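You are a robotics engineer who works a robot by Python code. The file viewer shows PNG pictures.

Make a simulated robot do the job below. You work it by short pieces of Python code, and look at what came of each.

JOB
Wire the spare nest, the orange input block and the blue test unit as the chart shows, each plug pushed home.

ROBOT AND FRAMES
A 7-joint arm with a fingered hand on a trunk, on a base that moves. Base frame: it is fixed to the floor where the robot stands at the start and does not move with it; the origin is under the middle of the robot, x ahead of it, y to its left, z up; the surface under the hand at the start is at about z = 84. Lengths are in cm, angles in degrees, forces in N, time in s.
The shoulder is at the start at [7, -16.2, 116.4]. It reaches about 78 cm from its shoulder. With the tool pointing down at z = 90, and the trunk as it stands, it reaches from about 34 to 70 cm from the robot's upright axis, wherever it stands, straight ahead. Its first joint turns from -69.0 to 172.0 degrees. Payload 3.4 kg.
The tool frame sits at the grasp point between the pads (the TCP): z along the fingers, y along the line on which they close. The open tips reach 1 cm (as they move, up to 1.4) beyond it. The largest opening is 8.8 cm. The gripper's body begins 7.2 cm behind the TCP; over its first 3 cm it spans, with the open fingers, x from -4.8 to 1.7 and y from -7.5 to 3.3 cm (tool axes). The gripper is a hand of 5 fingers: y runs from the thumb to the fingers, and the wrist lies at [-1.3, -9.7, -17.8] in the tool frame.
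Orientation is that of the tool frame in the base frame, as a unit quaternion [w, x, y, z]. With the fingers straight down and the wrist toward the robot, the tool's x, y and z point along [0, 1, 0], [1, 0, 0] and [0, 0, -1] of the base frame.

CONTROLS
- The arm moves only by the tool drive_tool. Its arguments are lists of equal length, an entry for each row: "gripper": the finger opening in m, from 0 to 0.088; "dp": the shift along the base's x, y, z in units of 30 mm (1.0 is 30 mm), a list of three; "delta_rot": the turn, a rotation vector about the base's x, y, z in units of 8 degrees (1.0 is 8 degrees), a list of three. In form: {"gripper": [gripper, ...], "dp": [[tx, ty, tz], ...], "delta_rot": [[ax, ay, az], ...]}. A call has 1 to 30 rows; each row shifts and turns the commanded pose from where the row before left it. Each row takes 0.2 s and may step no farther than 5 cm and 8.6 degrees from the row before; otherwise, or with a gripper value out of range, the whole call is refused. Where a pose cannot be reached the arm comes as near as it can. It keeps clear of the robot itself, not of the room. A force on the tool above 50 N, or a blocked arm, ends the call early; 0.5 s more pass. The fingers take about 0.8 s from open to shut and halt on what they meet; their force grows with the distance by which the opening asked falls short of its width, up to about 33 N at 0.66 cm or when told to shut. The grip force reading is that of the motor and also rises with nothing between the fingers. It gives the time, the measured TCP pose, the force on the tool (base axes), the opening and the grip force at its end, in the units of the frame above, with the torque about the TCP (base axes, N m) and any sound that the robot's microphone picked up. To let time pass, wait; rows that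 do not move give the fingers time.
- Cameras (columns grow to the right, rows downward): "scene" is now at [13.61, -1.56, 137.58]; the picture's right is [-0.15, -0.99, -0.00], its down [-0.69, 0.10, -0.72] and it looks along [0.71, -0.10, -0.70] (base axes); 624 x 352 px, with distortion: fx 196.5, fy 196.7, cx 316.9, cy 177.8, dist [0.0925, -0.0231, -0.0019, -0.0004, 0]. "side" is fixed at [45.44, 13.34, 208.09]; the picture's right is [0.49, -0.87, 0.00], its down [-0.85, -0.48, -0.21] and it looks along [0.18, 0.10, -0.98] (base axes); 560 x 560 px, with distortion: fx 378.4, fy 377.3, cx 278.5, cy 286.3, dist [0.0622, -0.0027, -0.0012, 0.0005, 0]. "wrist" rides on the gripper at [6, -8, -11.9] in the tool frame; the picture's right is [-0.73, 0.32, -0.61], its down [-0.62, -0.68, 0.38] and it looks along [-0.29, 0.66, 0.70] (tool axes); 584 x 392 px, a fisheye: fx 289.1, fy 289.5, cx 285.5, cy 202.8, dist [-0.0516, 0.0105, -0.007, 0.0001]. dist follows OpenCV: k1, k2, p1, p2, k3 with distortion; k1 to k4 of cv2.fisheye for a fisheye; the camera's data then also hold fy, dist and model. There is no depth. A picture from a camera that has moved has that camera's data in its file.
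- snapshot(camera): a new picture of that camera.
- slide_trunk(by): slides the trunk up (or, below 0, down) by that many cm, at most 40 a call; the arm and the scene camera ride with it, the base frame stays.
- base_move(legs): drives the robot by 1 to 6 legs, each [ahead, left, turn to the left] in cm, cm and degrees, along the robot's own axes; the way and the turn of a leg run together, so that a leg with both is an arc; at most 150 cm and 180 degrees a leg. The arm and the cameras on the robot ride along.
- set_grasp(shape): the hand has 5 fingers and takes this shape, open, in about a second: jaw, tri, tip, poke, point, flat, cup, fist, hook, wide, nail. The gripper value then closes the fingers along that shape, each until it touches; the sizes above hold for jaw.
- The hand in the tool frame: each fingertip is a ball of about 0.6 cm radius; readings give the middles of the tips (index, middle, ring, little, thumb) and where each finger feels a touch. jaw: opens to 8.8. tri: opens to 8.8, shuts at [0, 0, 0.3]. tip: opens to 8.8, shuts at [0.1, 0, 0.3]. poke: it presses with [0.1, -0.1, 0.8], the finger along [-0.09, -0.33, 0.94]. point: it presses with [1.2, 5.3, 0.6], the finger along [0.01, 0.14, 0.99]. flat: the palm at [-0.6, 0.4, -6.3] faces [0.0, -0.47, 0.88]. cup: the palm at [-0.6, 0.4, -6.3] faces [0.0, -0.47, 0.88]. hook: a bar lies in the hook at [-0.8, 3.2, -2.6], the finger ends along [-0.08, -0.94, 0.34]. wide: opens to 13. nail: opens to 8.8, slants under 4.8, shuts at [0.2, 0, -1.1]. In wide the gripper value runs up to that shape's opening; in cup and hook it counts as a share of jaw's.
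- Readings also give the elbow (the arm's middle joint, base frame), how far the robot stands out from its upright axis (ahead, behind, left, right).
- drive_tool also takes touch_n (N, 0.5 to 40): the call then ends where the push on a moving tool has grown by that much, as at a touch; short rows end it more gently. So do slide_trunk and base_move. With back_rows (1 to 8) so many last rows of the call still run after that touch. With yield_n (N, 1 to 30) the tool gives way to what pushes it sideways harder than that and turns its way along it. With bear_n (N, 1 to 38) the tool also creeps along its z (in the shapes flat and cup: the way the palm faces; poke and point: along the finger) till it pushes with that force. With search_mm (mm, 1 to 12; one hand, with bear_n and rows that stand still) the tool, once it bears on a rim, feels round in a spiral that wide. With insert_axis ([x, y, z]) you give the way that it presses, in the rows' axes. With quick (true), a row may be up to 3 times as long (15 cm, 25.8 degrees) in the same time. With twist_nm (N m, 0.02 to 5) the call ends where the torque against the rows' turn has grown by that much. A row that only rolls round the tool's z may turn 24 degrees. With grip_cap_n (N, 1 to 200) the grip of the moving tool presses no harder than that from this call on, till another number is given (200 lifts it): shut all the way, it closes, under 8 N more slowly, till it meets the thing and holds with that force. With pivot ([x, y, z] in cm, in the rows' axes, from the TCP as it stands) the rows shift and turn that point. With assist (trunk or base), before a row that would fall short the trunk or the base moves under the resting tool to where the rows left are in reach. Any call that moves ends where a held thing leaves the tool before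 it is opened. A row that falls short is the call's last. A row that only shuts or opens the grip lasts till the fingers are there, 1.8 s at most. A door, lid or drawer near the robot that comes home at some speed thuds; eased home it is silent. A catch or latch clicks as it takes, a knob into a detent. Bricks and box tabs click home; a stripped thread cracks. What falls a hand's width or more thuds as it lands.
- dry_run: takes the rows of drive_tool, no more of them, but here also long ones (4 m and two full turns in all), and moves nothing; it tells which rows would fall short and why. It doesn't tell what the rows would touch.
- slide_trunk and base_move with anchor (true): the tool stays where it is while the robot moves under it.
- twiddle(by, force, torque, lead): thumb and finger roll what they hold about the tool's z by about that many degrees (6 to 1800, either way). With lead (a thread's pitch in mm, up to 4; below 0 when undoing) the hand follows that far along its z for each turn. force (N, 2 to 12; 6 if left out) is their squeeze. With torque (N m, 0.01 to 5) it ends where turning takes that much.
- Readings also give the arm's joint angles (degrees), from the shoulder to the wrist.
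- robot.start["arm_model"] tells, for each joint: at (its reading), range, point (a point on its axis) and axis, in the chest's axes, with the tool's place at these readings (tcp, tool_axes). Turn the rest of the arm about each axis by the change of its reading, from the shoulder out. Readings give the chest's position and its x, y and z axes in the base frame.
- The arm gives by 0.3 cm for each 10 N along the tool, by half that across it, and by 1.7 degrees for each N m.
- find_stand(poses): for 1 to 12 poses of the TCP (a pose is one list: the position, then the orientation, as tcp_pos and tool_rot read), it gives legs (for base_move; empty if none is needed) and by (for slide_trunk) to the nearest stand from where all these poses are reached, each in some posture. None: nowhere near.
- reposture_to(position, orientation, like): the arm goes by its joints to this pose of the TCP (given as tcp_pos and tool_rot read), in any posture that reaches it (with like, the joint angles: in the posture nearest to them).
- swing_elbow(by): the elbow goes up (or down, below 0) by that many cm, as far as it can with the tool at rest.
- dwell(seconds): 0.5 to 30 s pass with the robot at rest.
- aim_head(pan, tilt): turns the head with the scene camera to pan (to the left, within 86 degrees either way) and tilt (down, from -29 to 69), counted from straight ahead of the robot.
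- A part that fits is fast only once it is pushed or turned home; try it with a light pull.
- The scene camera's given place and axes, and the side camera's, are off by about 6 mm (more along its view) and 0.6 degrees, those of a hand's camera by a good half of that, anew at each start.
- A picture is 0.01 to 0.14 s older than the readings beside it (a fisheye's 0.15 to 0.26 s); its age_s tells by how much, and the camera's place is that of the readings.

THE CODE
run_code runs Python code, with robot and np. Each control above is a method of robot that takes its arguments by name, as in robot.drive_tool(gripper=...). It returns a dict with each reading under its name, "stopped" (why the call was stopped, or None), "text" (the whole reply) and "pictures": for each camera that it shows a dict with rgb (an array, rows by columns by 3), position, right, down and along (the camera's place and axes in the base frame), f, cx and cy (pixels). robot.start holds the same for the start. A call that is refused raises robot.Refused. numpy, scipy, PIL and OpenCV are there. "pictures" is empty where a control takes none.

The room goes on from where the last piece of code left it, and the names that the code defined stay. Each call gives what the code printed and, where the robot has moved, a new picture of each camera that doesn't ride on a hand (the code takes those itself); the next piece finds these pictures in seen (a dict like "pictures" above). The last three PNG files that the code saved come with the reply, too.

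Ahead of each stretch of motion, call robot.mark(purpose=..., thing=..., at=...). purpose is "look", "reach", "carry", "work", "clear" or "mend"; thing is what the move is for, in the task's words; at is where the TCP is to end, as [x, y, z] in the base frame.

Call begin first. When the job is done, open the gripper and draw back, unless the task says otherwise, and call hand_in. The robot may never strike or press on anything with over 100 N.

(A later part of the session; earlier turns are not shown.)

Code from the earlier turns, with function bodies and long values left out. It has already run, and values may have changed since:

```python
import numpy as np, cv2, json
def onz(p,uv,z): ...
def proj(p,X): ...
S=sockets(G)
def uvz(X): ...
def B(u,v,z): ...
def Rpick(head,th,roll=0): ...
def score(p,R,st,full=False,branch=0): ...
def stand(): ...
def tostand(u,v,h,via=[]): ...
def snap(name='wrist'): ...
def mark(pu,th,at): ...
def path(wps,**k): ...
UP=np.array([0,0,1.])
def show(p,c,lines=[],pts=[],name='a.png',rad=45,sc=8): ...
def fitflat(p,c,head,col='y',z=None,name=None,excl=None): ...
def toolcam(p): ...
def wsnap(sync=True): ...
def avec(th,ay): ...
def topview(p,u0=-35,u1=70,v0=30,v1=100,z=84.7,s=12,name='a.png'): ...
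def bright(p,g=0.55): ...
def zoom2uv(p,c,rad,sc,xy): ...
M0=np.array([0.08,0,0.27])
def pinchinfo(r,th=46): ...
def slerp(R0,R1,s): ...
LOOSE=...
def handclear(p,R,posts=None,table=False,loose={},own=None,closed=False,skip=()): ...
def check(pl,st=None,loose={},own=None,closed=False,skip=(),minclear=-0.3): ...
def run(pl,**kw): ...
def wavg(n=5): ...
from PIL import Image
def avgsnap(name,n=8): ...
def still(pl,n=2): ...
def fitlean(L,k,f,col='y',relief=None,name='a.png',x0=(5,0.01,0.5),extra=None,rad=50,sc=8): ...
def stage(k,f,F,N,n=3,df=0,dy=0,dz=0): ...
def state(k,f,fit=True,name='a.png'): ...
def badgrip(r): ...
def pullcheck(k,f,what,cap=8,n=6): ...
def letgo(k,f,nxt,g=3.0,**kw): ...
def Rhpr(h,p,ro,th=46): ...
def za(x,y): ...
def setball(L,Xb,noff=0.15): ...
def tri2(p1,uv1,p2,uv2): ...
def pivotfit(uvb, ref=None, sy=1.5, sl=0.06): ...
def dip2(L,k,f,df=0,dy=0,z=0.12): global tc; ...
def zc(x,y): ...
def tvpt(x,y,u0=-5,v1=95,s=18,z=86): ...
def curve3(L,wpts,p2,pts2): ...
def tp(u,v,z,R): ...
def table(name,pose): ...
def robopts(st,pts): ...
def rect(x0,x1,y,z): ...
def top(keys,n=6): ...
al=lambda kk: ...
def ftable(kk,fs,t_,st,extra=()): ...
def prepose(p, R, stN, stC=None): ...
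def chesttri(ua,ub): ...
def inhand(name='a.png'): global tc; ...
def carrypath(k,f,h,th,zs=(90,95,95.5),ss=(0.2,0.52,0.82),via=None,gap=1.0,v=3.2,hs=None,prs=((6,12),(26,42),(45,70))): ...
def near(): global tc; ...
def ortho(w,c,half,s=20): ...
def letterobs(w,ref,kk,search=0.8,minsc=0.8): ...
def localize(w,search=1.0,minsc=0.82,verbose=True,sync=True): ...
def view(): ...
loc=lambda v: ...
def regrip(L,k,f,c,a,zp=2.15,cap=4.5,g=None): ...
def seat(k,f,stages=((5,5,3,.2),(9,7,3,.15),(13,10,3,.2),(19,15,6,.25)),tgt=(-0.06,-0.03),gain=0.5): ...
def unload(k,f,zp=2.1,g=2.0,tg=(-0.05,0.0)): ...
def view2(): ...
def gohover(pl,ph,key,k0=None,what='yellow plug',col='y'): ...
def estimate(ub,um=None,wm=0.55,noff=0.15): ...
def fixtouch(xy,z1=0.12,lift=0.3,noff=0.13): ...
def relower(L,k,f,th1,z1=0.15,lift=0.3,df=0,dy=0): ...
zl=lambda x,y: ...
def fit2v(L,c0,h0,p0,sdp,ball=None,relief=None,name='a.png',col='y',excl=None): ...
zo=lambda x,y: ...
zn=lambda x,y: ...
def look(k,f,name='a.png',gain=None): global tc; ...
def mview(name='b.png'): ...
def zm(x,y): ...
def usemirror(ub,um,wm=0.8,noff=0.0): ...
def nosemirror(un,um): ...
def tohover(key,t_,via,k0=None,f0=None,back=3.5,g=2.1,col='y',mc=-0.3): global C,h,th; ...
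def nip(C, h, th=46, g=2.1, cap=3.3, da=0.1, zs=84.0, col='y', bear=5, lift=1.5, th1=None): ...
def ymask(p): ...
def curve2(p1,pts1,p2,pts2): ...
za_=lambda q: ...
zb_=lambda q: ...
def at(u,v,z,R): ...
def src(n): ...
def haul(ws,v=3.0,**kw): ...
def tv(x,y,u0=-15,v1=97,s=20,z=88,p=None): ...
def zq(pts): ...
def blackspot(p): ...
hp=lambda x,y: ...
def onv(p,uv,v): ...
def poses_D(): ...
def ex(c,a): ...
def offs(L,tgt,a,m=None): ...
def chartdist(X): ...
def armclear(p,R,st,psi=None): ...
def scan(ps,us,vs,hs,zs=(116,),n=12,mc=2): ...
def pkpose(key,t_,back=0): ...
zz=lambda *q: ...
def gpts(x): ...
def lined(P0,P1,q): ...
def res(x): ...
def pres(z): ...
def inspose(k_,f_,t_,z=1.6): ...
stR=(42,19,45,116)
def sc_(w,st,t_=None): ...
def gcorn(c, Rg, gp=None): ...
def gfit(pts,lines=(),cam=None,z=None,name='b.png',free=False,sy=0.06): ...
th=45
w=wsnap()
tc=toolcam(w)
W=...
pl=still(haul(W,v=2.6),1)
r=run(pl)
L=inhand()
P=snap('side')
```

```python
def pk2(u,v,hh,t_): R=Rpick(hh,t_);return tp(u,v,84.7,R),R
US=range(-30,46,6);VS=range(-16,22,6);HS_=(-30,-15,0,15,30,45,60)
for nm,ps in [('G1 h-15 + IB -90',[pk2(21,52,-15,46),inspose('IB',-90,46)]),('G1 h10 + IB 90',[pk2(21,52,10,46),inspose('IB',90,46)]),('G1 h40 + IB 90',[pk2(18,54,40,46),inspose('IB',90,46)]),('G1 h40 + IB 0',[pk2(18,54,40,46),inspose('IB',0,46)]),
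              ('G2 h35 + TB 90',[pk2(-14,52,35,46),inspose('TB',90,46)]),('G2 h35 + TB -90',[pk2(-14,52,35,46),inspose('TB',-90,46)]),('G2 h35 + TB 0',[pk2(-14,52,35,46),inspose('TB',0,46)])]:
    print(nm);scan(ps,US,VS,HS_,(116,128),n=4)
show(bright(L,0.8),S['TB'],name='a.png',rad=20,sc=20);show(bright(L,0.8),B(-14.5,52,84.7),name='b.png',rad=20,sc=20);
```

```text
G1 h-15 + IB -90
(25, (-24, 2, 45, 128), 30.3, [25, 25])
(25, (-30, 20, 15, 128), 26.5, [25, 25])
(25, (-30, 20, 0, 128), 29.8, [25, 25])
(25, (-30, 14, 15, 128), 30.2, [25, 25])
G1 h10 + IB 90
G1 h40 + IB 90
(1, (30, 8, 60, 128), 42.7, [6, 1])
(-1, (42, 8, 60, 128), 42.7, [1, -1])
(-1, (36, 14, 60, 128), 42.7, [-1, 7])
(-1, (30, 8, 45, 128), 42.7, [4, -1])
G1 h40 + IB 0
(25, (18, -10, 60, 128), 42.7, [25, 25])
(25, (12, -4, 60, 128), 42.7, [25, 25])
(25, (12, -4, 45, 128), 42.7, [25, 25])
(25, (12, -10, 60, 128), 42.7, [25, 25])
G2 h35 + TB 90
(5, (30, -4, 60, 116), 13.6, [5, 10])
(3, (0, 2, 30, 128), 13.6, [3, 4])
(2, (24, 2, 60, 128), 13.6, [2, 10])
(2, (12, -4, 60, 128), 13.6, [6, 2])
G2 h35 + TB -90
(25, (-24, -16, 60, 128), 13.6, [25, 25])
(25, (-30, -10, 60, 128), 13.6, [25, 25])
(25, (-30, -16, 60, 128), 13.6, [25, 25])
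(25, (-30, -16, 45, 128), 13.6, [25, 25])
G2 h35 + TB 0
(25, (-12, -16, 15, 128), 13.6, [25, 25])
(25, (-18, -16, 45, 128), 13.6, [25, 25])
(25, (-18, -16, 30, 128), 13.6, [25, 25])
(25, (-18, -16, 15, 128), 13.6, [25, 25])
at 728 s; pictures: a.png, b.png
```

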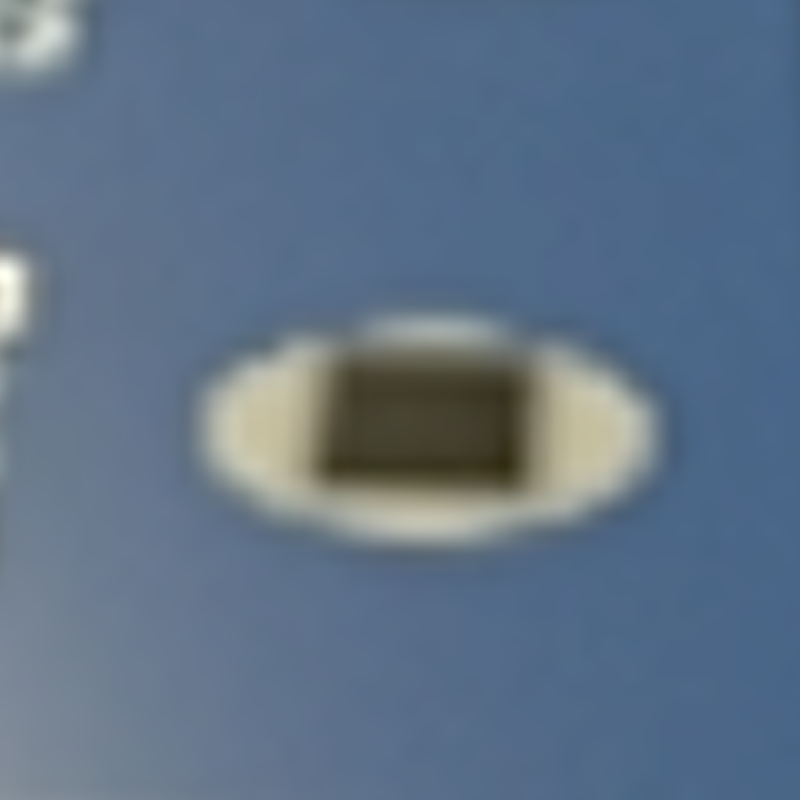

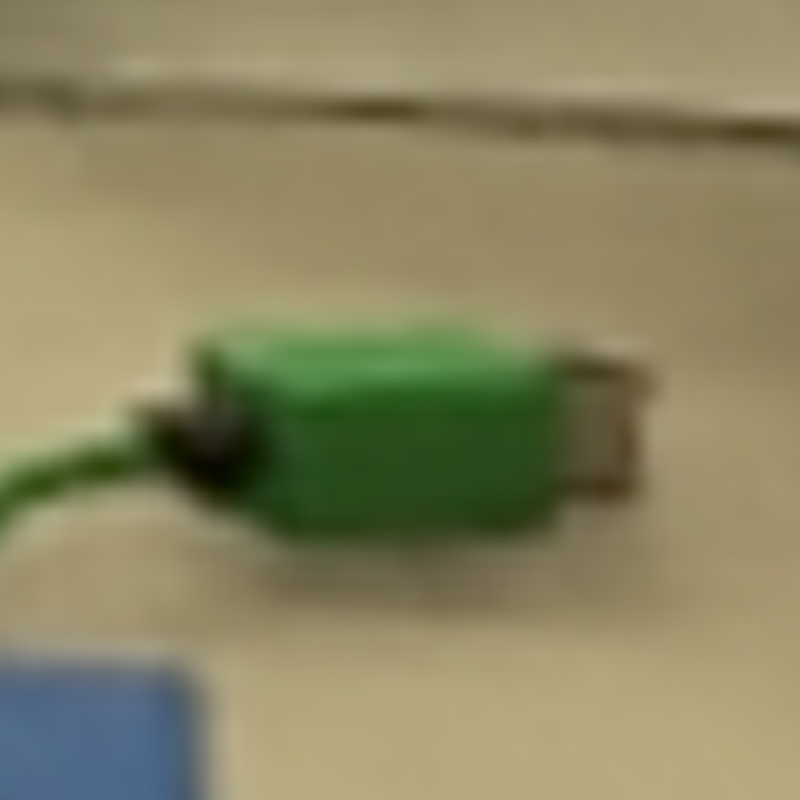

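```python
Rl=Rpick(172,58);R2=Rpick(110,78)
pl=path([(tp(20.5,50.3,86.5,Rl),Rl,0)],v=1.6);p1=pl[-1][0];pl+=[(p1,Rl,3.4)]*3
pl+=path([(p1+UP*5.5+B(0,0.6,0),Rl,3.4),(tp(23,58,98,slerp(Rl,R2,0.6)),slerp(Rl,R2,0.6),3.4),(tp(23,64,99.5,R2),R2,3.4)],p0=p1,R0=Rl,g0=3.4,blend=2,v=2.8);pl=still(pl)
print([round(float(score(p,R,stand()))) for p,R,_ in pl]);check(pl)
mark('clear','green BUS plug, laid down',p1);r=run(pl[:6])
mark('reach','yellow cords lying over the POWER and BUS sockets',pl[-1][0]);r=run(pl[6:])
L=localize(wavg(6));Image.fromarray(bright(L,0.8)['rgb']).resize((1168,784),Image.BICUBIC).save('a.png')
P=avgsnap('side',6);topview(P,u0=-20,u1=45,v0=37,v1=80,z=86,s=17,name='b.png')
Q=avgsnap('scene',6);show(Q,B(19,62,88),name='c.png',rad=50,sc=10);
```

```text
[20, 20, 20, 21, 21, 21, 21, 20, 18, 16, 13, 10, 8, 6, 4, 3, 3, 4, 5, 6, 6, 6]
n 22 min score 3.0 clear (1.8, 'lpip/0') at row 3
t 730.4 uvz [20.51 50.93 86.72] err [0.39 0.14 0.03] [-0.14 -0.34 -0.15] F [-0.5, -0.2, -0.4] open 3.23 0.1 q [ 105.   50. -147.  125.   -7.   -4.  125.] stop None
   | mean force: [0.03, 0.19, -0.05]
   | joints allow a turn about the tool's z of: [0.0, -360.0]
t 734.0 uvz [23.16 64.2  99.73] err [ 0.16  0.01 -0.02] [0.23 0.07 0.02] F [-0.5, 0.6, -0.3] open 3.23 0.0 q [ 118.   62. -121.  140.   54.  -75.  112.] stop None
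   | mean force: [0.04, -0.13, -0.04]
   | joints allow a turn about the tool's z of: [100.0, -60.0]
rings ['E4', 'I3'] letters 0 shift uvz [-0.1   0.1   0.01] rot [ 0.04 -0.02 -0.1 ] rms px 0.19
at 734 s; pictures: scene, side, a.png, b.png, c.png
```

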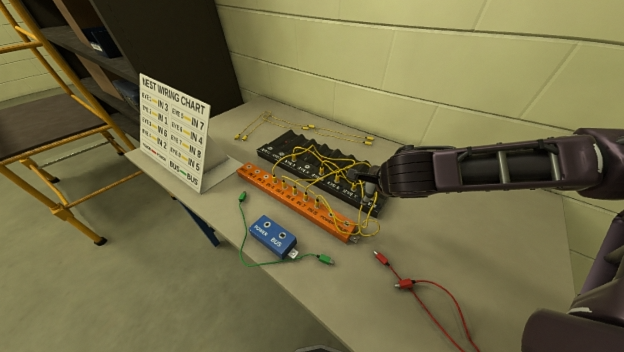

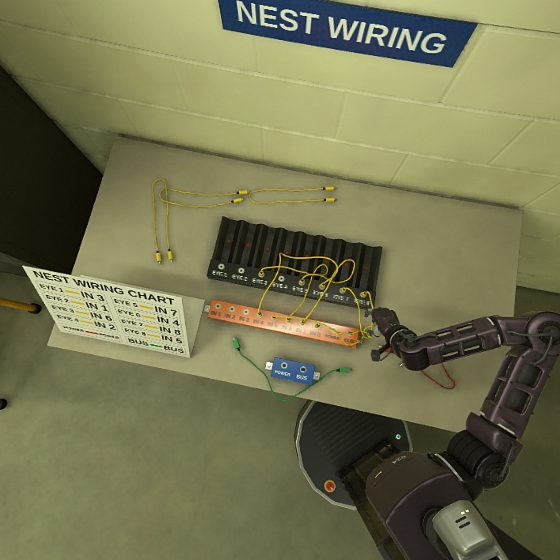

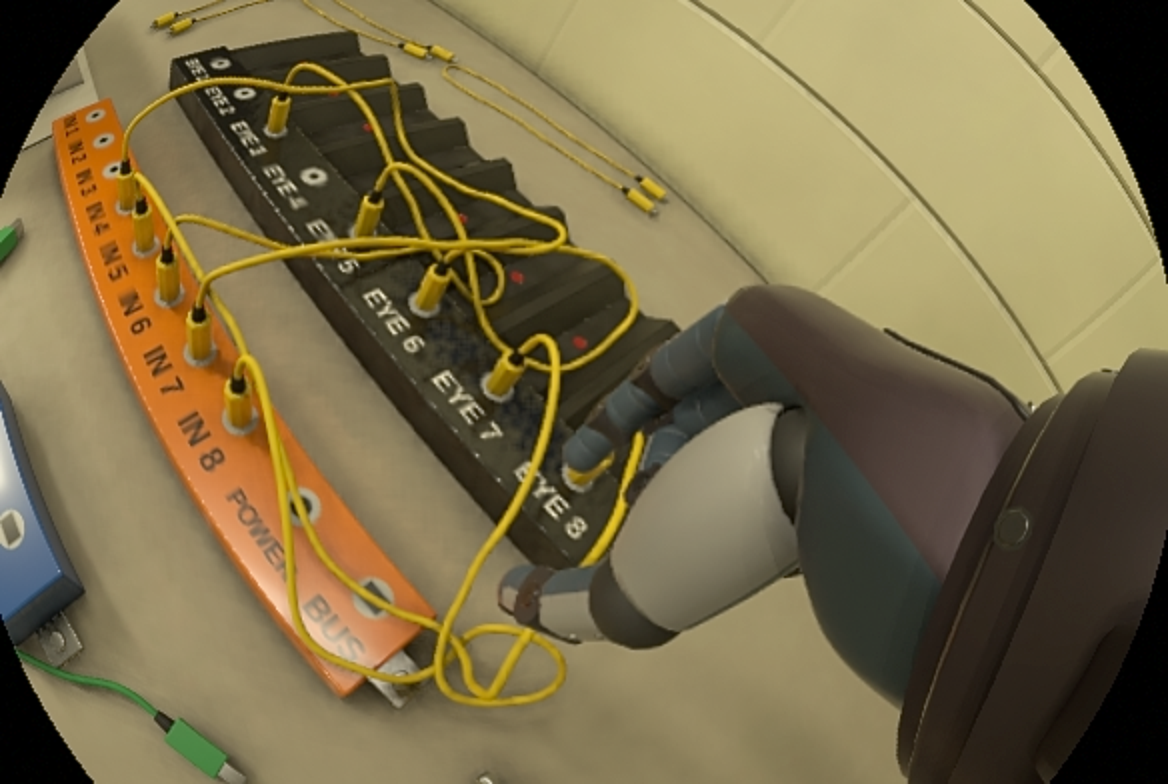

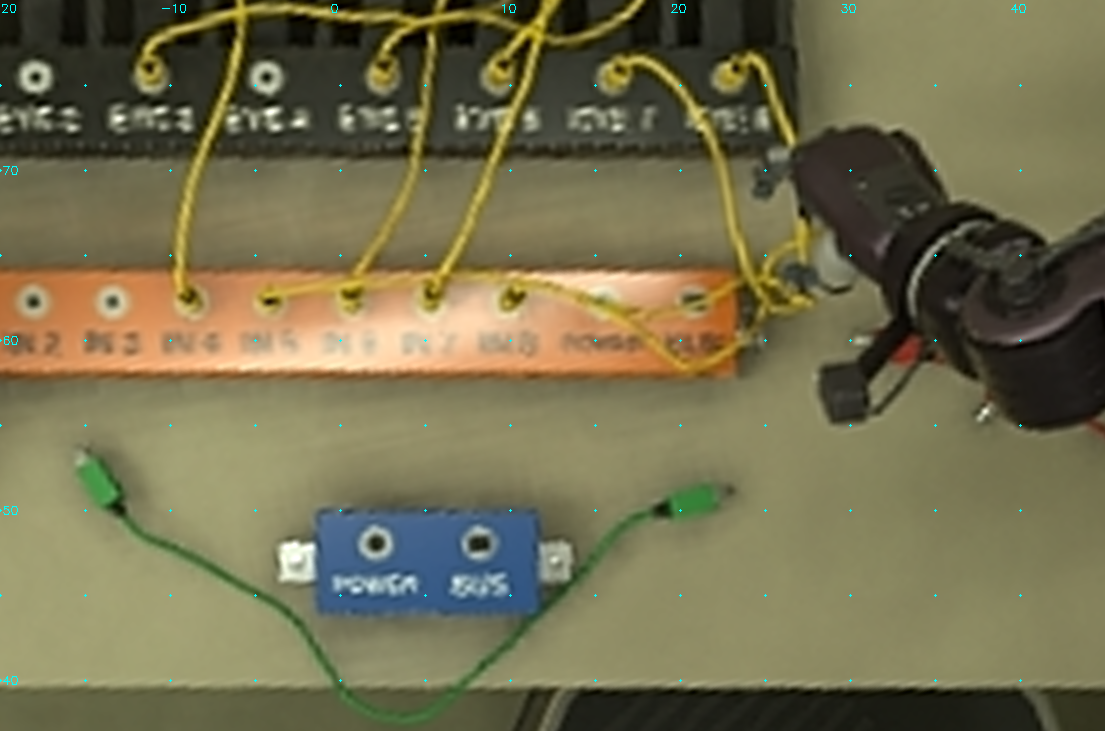

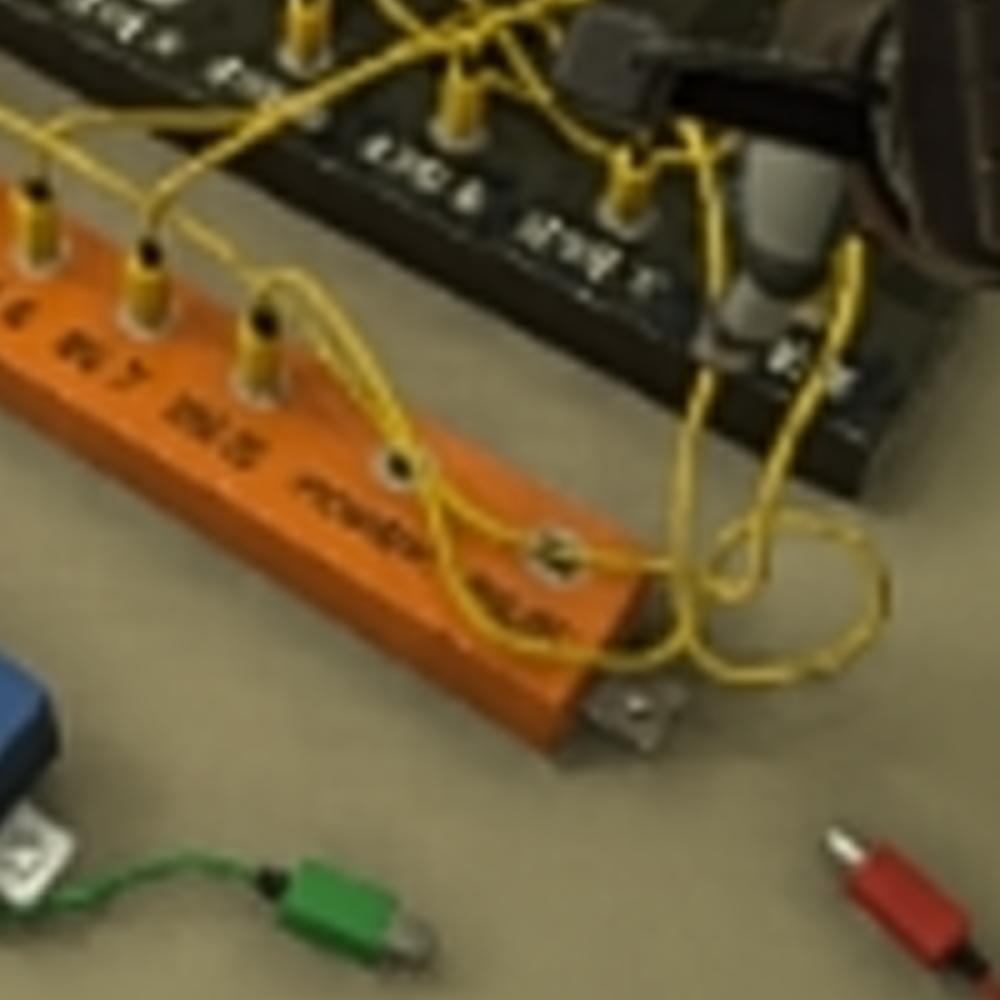

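```python
Image.fromarray(bright(L,0.9)['rgb']).crop((180,260,320,375)).resize((1120,920),Image.BICUBIC).save('a.png')
zq=lambda pts:[zoom2uv(Q,B(19,62,88),50,10,q) for q in pts]
hpp=lambda pts:np.array(pts)/2-0.25
print('B E7 leg');print(curve2(L,hpp([(545,440),(510,520),(470,575),(447,625),(440,670),(455,695),(495,703),(540,695),(563,668)]),Q,zq([(715,280),(705,380),(685,470),(680,560),(690,630),(720,670),(780,678),(850,655),(885,600)])))
print('B curl back');print(curve2(L,hpp([(552,645),(520,630),(485,629),(462,642),(440,666),(410,680),(370,673),(320,650),(295,610),(290,570),(280,500)]),Q,zq([(885,590),(860,540),(810,518),(750,528),(715,570),(685,635),(640,662),(560,660),(490,630),(450,580),(432,500),(400,430)])))
print('C');print(curve2(L,hpp([(290,480),(310,540),(350,585),(400,612),(440,627),(462,655),(478,693),(495,688),(527,637),(600,548),(630,480)]),Q,zq([(360,400),(420,470),(480,525),(550,555),(620,563),(690,570),(725,597),(750,580),(765,510),(810,400),(845,310),(852,245)])))
for hh in (150,180,200,225): print(hh,[round(float(score(tp(*pt,Rpick(hh,t_)),Rpick(hh,t_),stand()))) for pt in ((28,64,86),(32,71,88)) for t_ in (60,75,90)])
for hh in (60,75,90,110): print(hh,[round(float(score(tp(*pt,Rpick(hh,t_)),Rpick(hh,t_),stand()))) for pt in ((28,64,86),(32,71,88)) for t_ in (60,75,90)])
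```

```text
B E7 leg
[[20.  75.1 87.2  2.3]
 [22.2 67.2 92.1  0.1]
 [22.8 65.7 88.8  0. ]
 [23.8 63.8 87.2  0.2]
 [25.  62.1 87.2  0. ]
 [26.4 61.8 86.7  0.1]
 [28.  62.9 86.7  0.1]
 [29.  64.5 87.6  0. ]
 [29.1 66.6 87.   0.7]]
B curl back
[[27.4 65.9 89.6  0. ]
 [26.  65.4 89.4  0.1]
 [25.  64.7 88.2  0.1]
 [24.8 63.7 87.4  0.1]
 [24.9 62.2 87.1  0.1]
 [24.5 60.7 87.1  0.1]
 [23.1 59.6 87.1  0. ]
 [21.1 58.4 87.8  0.1]
 [19.2 58.6 88.4  0.1]
 [18.1 59.3 89.9  0.1]
 [15.9 60.5 91.2  0.4]]
C
[[14.5 62.1 88.4  0. ]
 [17.3 61.1 88.5  0.1]
 [19.7 61.5 87.6  0. ]
 [22.  62.5 87.3  0. ]
 [23.6 63.5 87.3  0.1]
 [25.1 63.  88.2  0.1]
 [26.2 61.3 91.6  0. ]
 [26.2 61.5 93.2  0.1]
 [25.8 63.8 93.2  0.1]
 [25.2 67.7 94.7  0. ]
 [24.3 71.2 94.6  0.1]]
150 [24, 21, 14, 24, 24, 24]
180 [24, 24, 24, 20, 24, 24]
200 [19, 23, 24, 7, 21, 23]
225 [7, 18, 23, -7, 7, 19]
60 [-13, -6, -3, -7, -4, -4]
75 [-10, -7, -5, 7, 0, -2]
90 [5, -1, -4, 14, 10, 0]
110 [11, 8, 1, 22, 18, 11]
at 734 s; pictures: a.png
```

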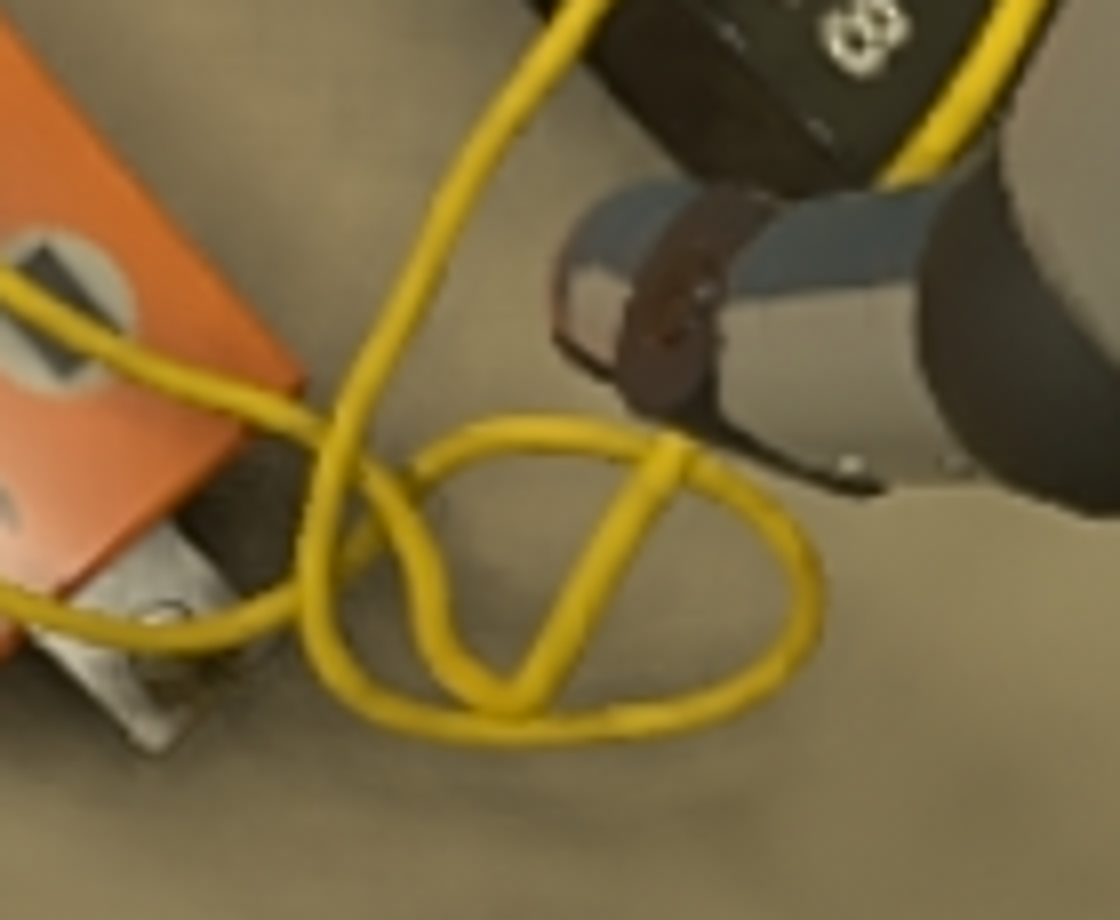

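```python
C1,h1,e=fitflat(L,B(20.8,50.6,84.7),-75,'g',name='a.png');print(uvz(C1),h1,e)
C2,h2,e=fitflat(P,B(-14.3,51.8,84.7),30,'g');print(uvz(C2),h2,e)
for hh in (90,100,110): print(hh,[round(float(score(tp(*pt,Rpick(hh,t_)),Rpick(hh,t_),stand()))) for pt in ((17,60.6,88),(17,60.6,94),(24.5,68,86.5)) for t_ in (60,70,80)])
US=range(-48,20,6);VS=range(-16,34,6)
for t_ in (46,60):
    R=Rpick(h1,t_);print('G1',t_,handclear(C1-R@M0,R));scan([(C1-R@M0,R),inspose('IB',-90,46)],US,VS,(-45,-30,-15,0,15,30,45),(116,128),n=5)
```

```text
[20.83 50.4  84.7 ] -73.54322209555009 0.13175836442820543
[-14.34  51.62  84.7 ] 32.72554189054335 0.2758677278040571
90 [-5, -1, 1, -2, 1, 3, 12, 7, 4]
100 [5, 4, 3, 5, 5, 4, 17, 14, 8]
110 [12, 10, 7, 7, 8, 8, 20, 18, 14]
G1 46 (0.4, 'palm/1')
(21, (-36, 20, 30, 128), 19.7, [21, 25])
(19, (-24, 14, 45, 128), 24.2, [19, 25])
(19, (-30, 14, 45, 128), 21.5, [19, 25])
(18, (-30, 8, 45, 128), 22.4, [18, 25])
(18, (-36, 14, 30, 128), 21.6, [18, 25])
G1 60 (2.5, 'palm/1')
(18, (-12, 20, 45, 128), 28.8, [18, 18])
(13, (-18, 8, 45, 128), 30.1, [13, 25])
(13, (-24, 20, 30, 128), 25.6, [13, 25])
(13, (-36, 26, 15, 128), 20.7, [13, 25])
(12, (-24, 26, 30, 128), 22.3, [12, 20])
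at 734 s; pictures: a.png
```

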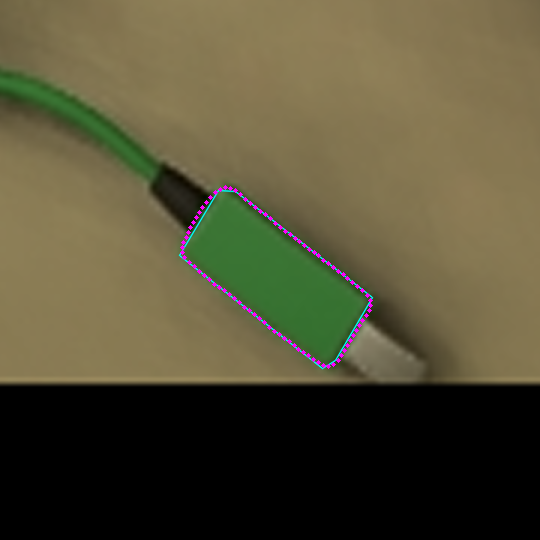

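```python
LOOSE['G1']=(*uvz(C1)[:2],h1);LOOSE['G2']=(*uvz(C2)[:2],h2)
th=66;R1=Rpick(103,66)
pl=path([(tp(18.2,60.9,95,R1),R1,3.8),(tp(16.9,60.6,90.5,R1),R1,3.8),(tp(16.7,60.6,88.05,R1),R1,3.8)],blend=1.5,v=2.4);pl=still(pl,1)
print([round(float(score(p,R,stand()))) for p,R,_ in pl]);check(pl)
mark('reach','yellow cords lying over the POWER and BUS sockets',pl[-1][0]);r=run(pl+[(pl[-1][0],R1,0)]*2,grip_cap_n=4)
L=localize(wavg(2));Image.fromarray(bright(L,0.8)['rgb']).resize((1168,784),Image.BICUBIC).save('a.png')
```

```text
[6, 5, 5, 5, 6, 6, 6, 6, 6]
n 9 min score 4.6 clear (0.3, 'itip/0') at row 7
t 738.2 uvz [16.97 60.25 88.29] err [-0.34 -0.2   0.03] [-0.34  0.29  0.  ] F [-0.8, -0.8, 1.8] open 0.0 3.9 q [  92.   46. -122.  133.   24.  -76.  146.] stop None
   | mean force: [-0.32, -0.01, 1.02]
   | touch: [-, -, -, -, [-0.5, -0.98, 0.96]]
   | joints allow a turn about the tool's z of: [30.0, -360.0]
rings ['E2', 'E4', 'I2', 'I3'] letters 0 shift uvz [-0.04  0.06 -0.02] rot [-0.01  0.02 -0.01] rms px 0.09
at 738 s; pictures: scene, side, a.png
```

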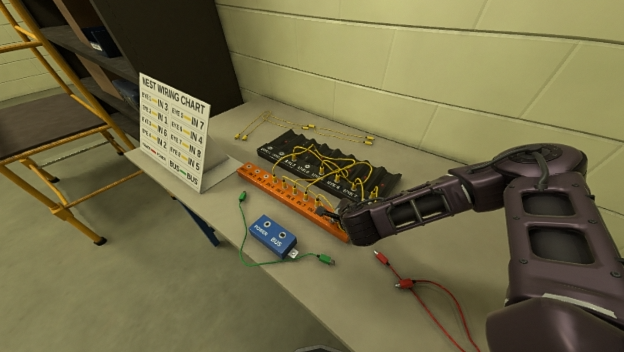

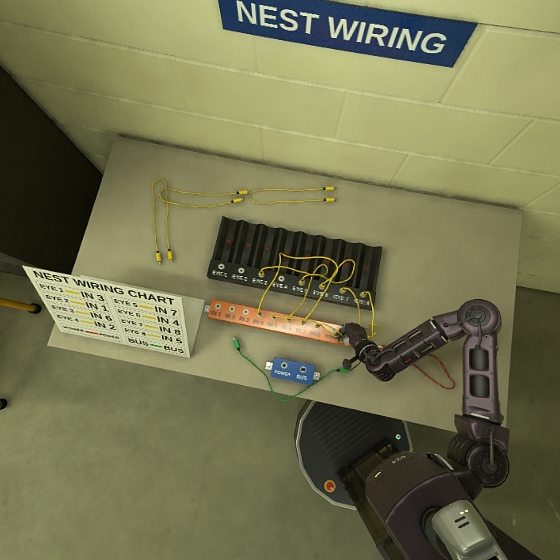

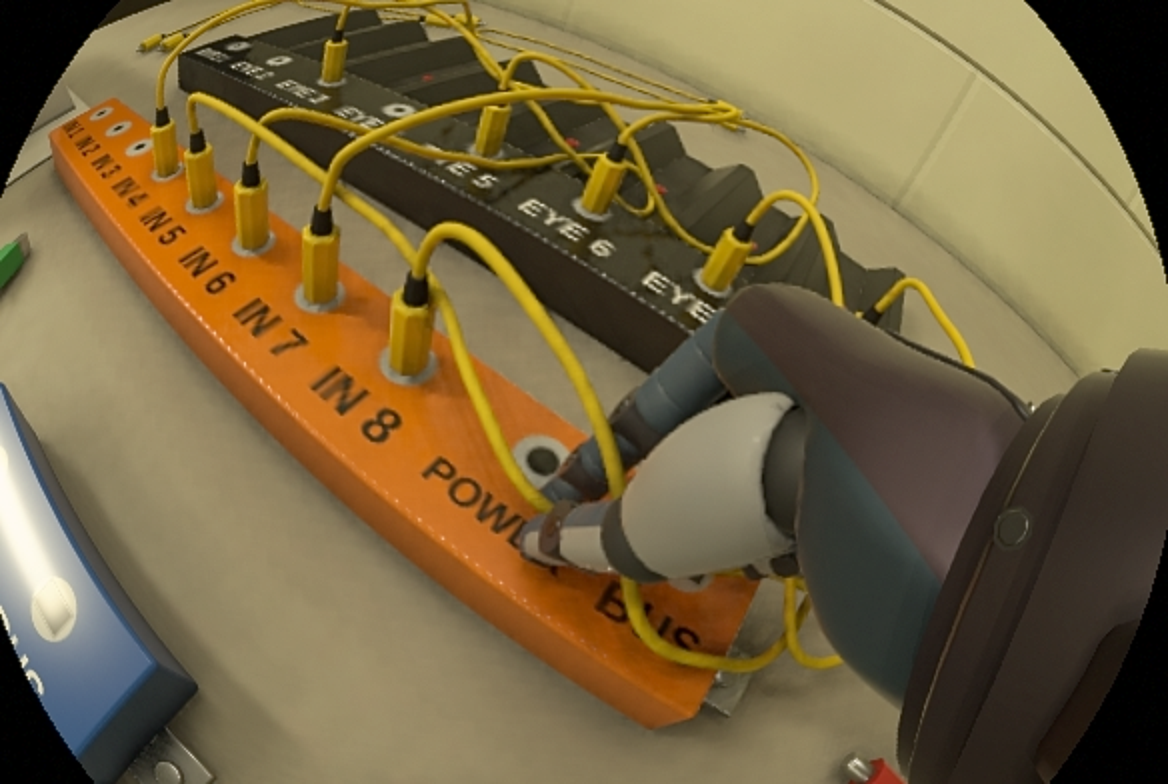

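```python
pl=still(path([(tp(18.6,62.8,90,R1),R1,0),(tp(22,67.6,89.6,R1),R1,0),(tp(24.3,68,86.6,R1),R1,0)],blend=1.2,v=2.4),1);check(pl,closed=True)
mark('work','yellow cords, moved off the POWER and BUS sockets',pl[-1][0]);r=run(pl,touch_n=4)
L=localize(wavg(2));Image.fromarray(bright(L,0.8)['rgb']).resize((1168,784),Image.BICUBIC).save('a.png')
P=avgsnap('side',3);topview(P,u0=-10,u1=45,v0=47,v1=85,z=86,s=19,name='b.png');
```

```text
n 8 min score 7.5 clear (0.5, 'idip/2') at row 6
t 741.3 uvz [19.84 64.1  90.1 ] err [-5.13  3.27  3.29] [ 0.38 -0.12  0.05] F [-1.8, 2.2, -0.1] open 0.0 4.2 q [  96.   57. -124.  134.   25.  -69.  138.] stop stopped in row 4: the force on the tool changed by as much as was asked; the commanded pose now lies on the row's line, as far along as the tool got
   | joints allow a turn about the tool's z of: [50.0, -360.0]
   | stopped in row 4: the force on the tool changed by as much as was asked; the commanded pose now lies on the row's line, as far along as the tool got
rings ['E4', 'IP'] letters 0 shift uvz [-0.13  0.16 -0.06] rot [-0.1   0.01 -0.04] rms px 0.08
at 741 s; pictures: scene, side, a.png, b.png
```

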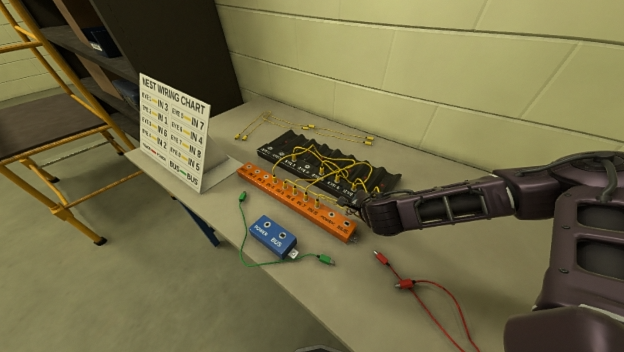

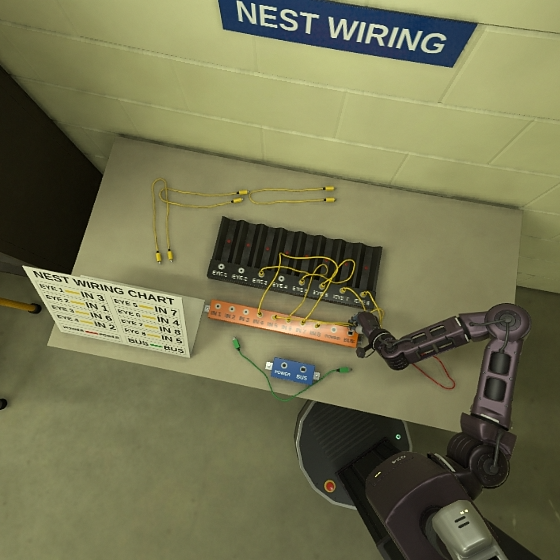

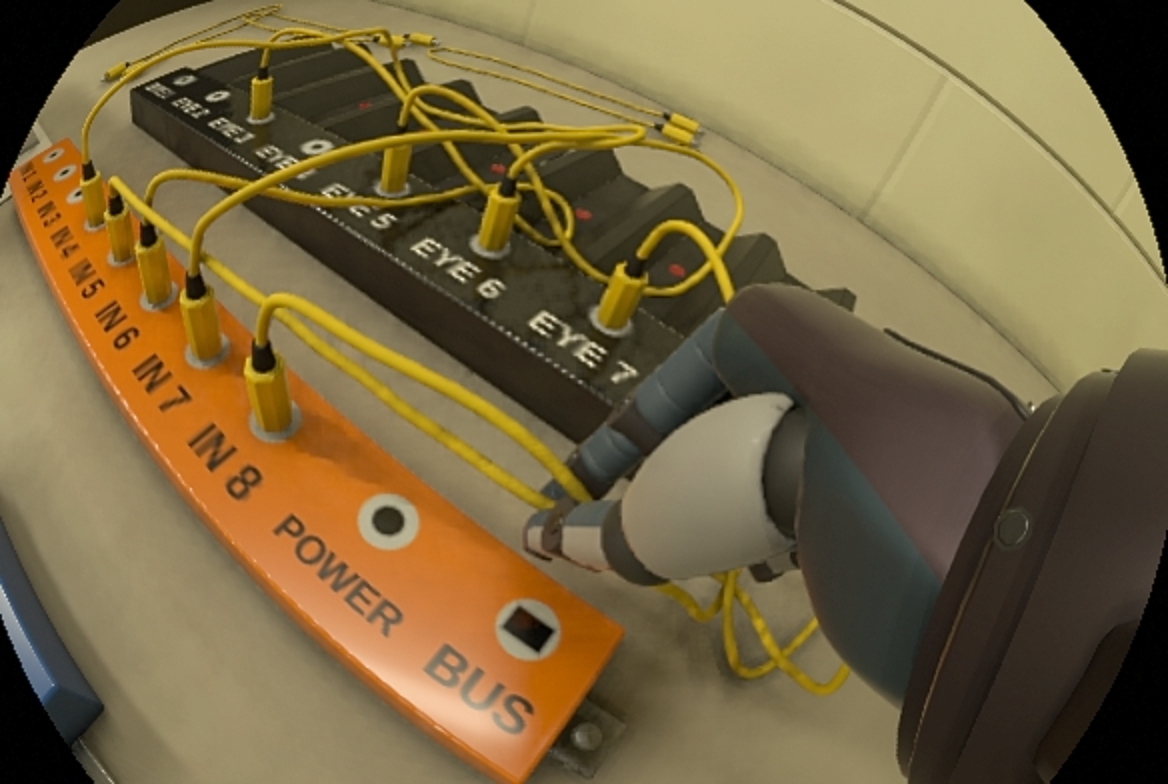

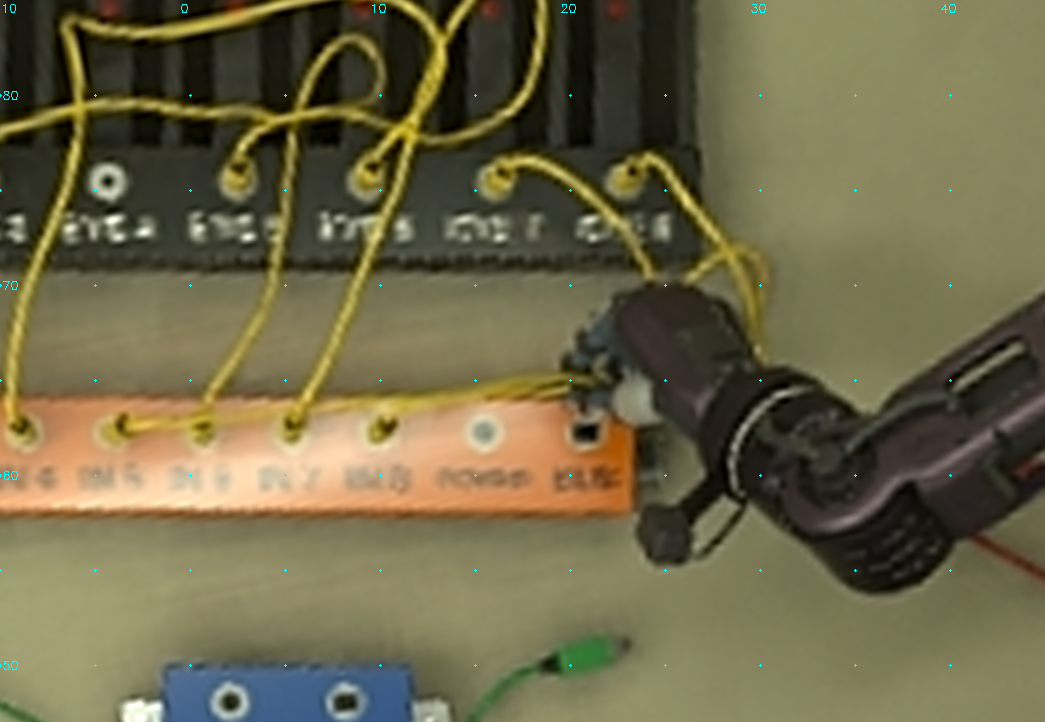

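```python
LIB=L;show(bright(L,0.8),S['IB'],[],[proj(L,S['IB'])],'c.png',rad=22,sc=20)
R2=Rpick(100,74)
pl=path([(tp(18.4,68.2,89.2,R2),R2,0),(tp(17.8,68.0,86.3,R2),R2,0)],blend=1.0,v=2.0);p1=pl[-1][0];pl+=[(p1,R2,2.2)]*3
pl+=path([(p1+B(0.6,0,4),R2,2.2),(p1+B(1,-2,13),R2,2.2)],p0=p1,R0=R2,g0=2.2,blend=1,v=2.6);pl=still(pl,1)
print([round(float(score(p,R,stand()))) for p,R,_ in pl]);check(pl,closed=True)
r=run(pl[:len(pl)-7]);mark('clear','yellow cords',pl[-1][0]);r=run(pl[len(pl)-7:])
L=localize(wavg(2));Image.fromarray(bright(L,0.8)['rgb']).resize((1168,784),Image.BICUBIC).save('a.png')
P=avgsnap('side',3);topview(P,u0=-10,u1=45,v0=47,v1=85,z=86,s=19,name='b.png');
```

```text
[11, 12, 12, 12, 12, 12, 12, 12, 12, 12, 11, 10, 10, 9, 9, 9]
n 16 min score 8.6 clear (0.4, 'idip/2') at row 4
t 744.1 uvz [18.25 67.89 87.52] err [-0.09 -0.18 -0.07] [-0.16 -0.15  0.08] F [0.4, -0.5, 0.5] open 2.11 0.0 q [  96.   49. -124.  122.   34.  -69.  133.] stop None
   | joints allow a turn about the tool's z of: [90.0, -360.0]
t 746.0 uvz [19.19 66.03 99.52] err [ 0.07 -0.23 -0.02] [-0.14  0.1   0.11] F [0.1, -0.8, -0.9] open 2.02 0.1 q [ 116.   52. -122.  132.   54.  -75.  126.] stop None
   | joints allow a turn about the tool's z of: [90.0, -70.0]
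rings ['E4', 'I3'] letters 0 shift uvz [-0.1   0.15 -0.04] rot [ 0.01 -0.03 -0.14] rms px 0.28
at 746 s; pictures: scene, side, c.png, a.png, b.png
```

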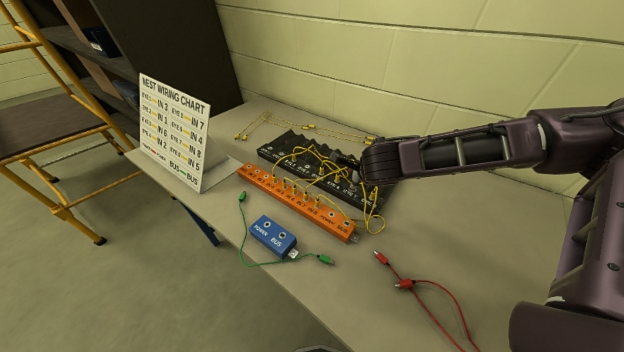

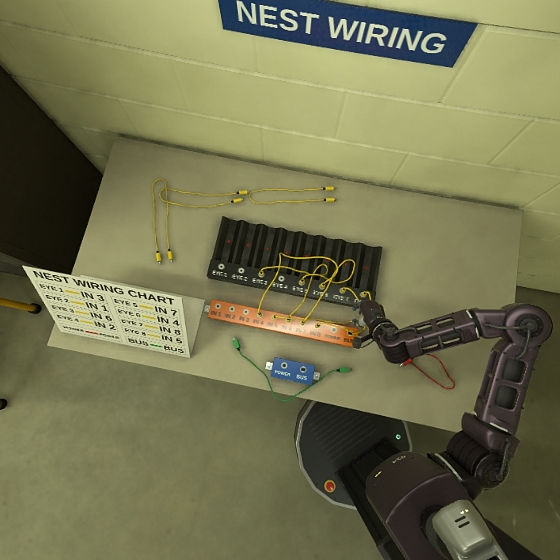

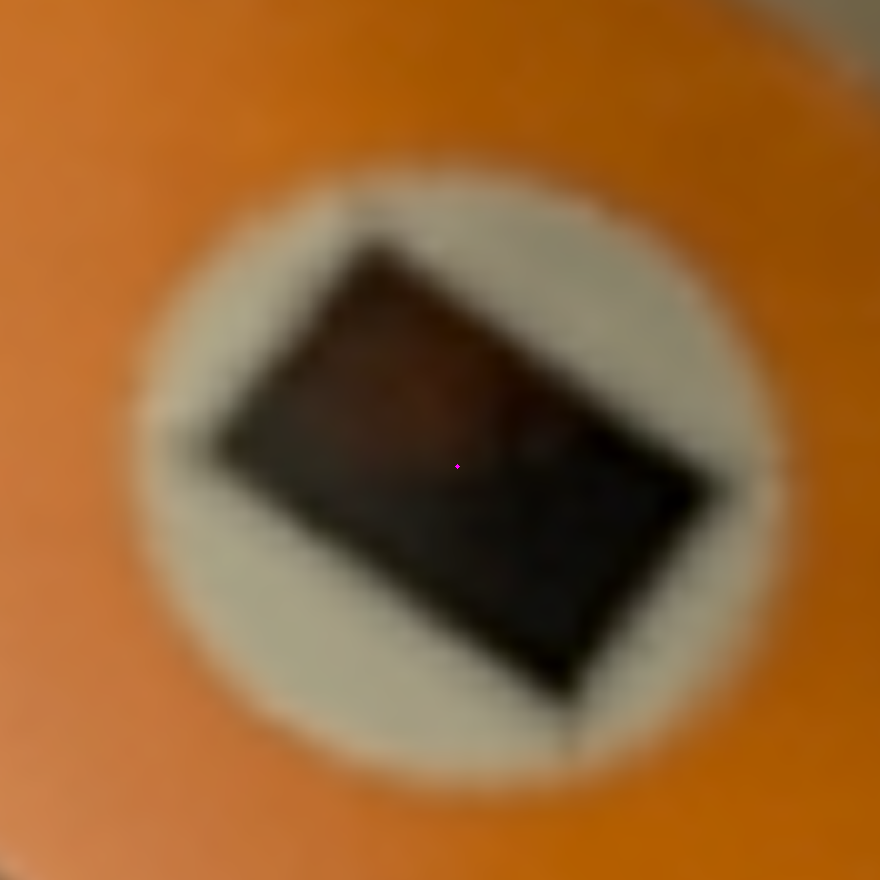

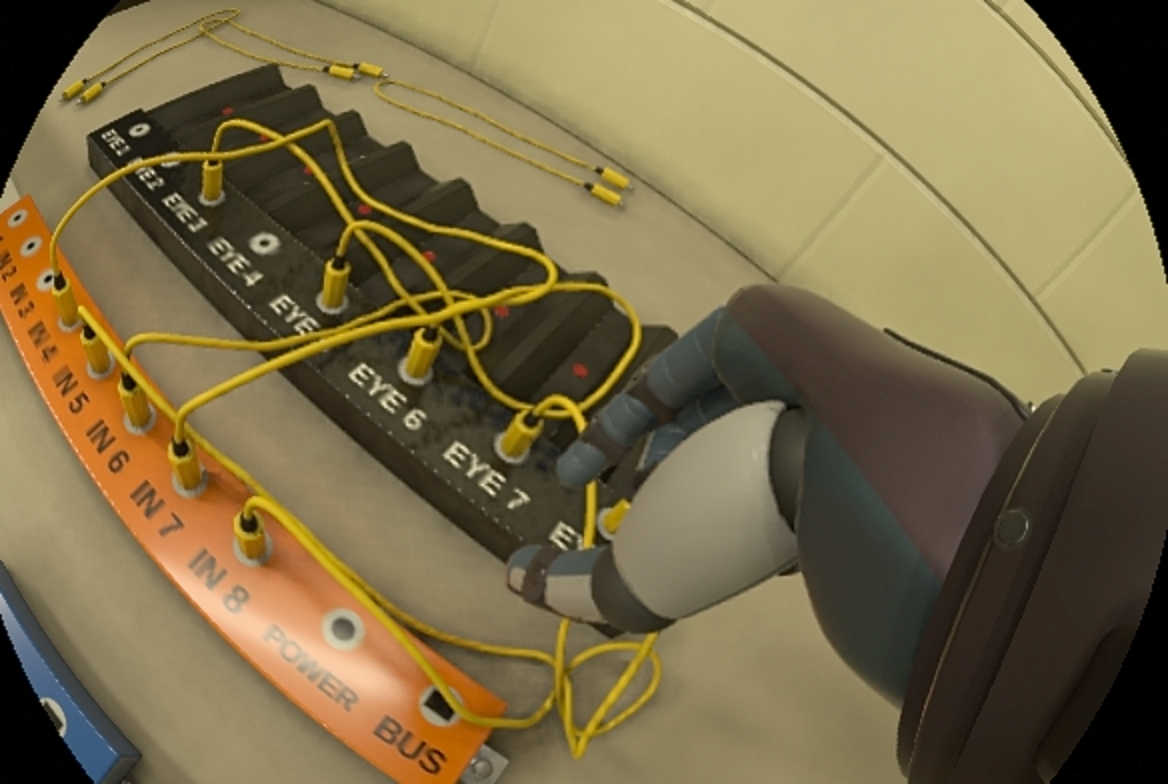

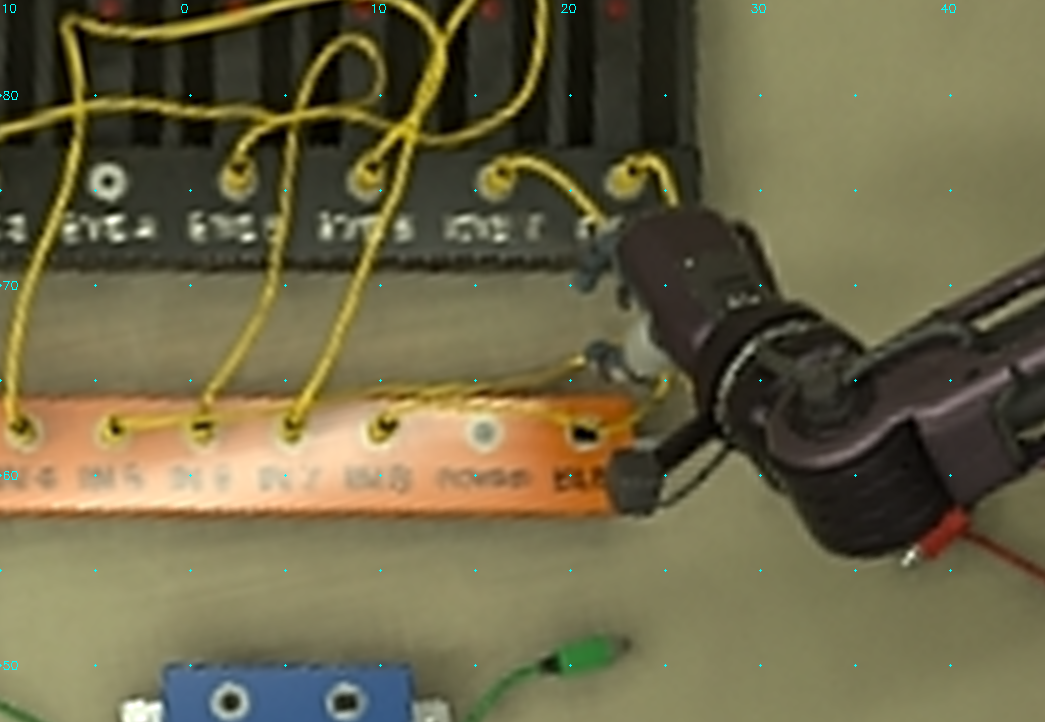

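```python
for q in [(375,228),(728,490),(567,712),(200,445)]: print((uvz(onz(LIB,zoom2uv(LIB,S['IB'],22,20,q),S['IB'][2])[0])-uvz(S['IB'])))
L=localize(wavg(8));Q=avgsnap('scene',8);show(Q,B(24,66,88),name='c.png',rad=36,sc=14)
Image.fromarray(bright(L,0.9)['rgb']).crop((200,290,350,390)).resize((1200,800),Image.BICUBIC).save('a.png')
```

```text
[-0.62  0.47  0.  ]
[0.69 0.44 0.  ]
[ 0.69 -0.44  0.  ]
[-0.63 -0.42  0.  ]
rings ['E4', 'I3'] letters 0 shift uvz [-0.1   0.15 -0.04] rot [ 0.01 -0.03 -0.14] rms px 0.28
at 746 s; pictures: c.png, a.png
```

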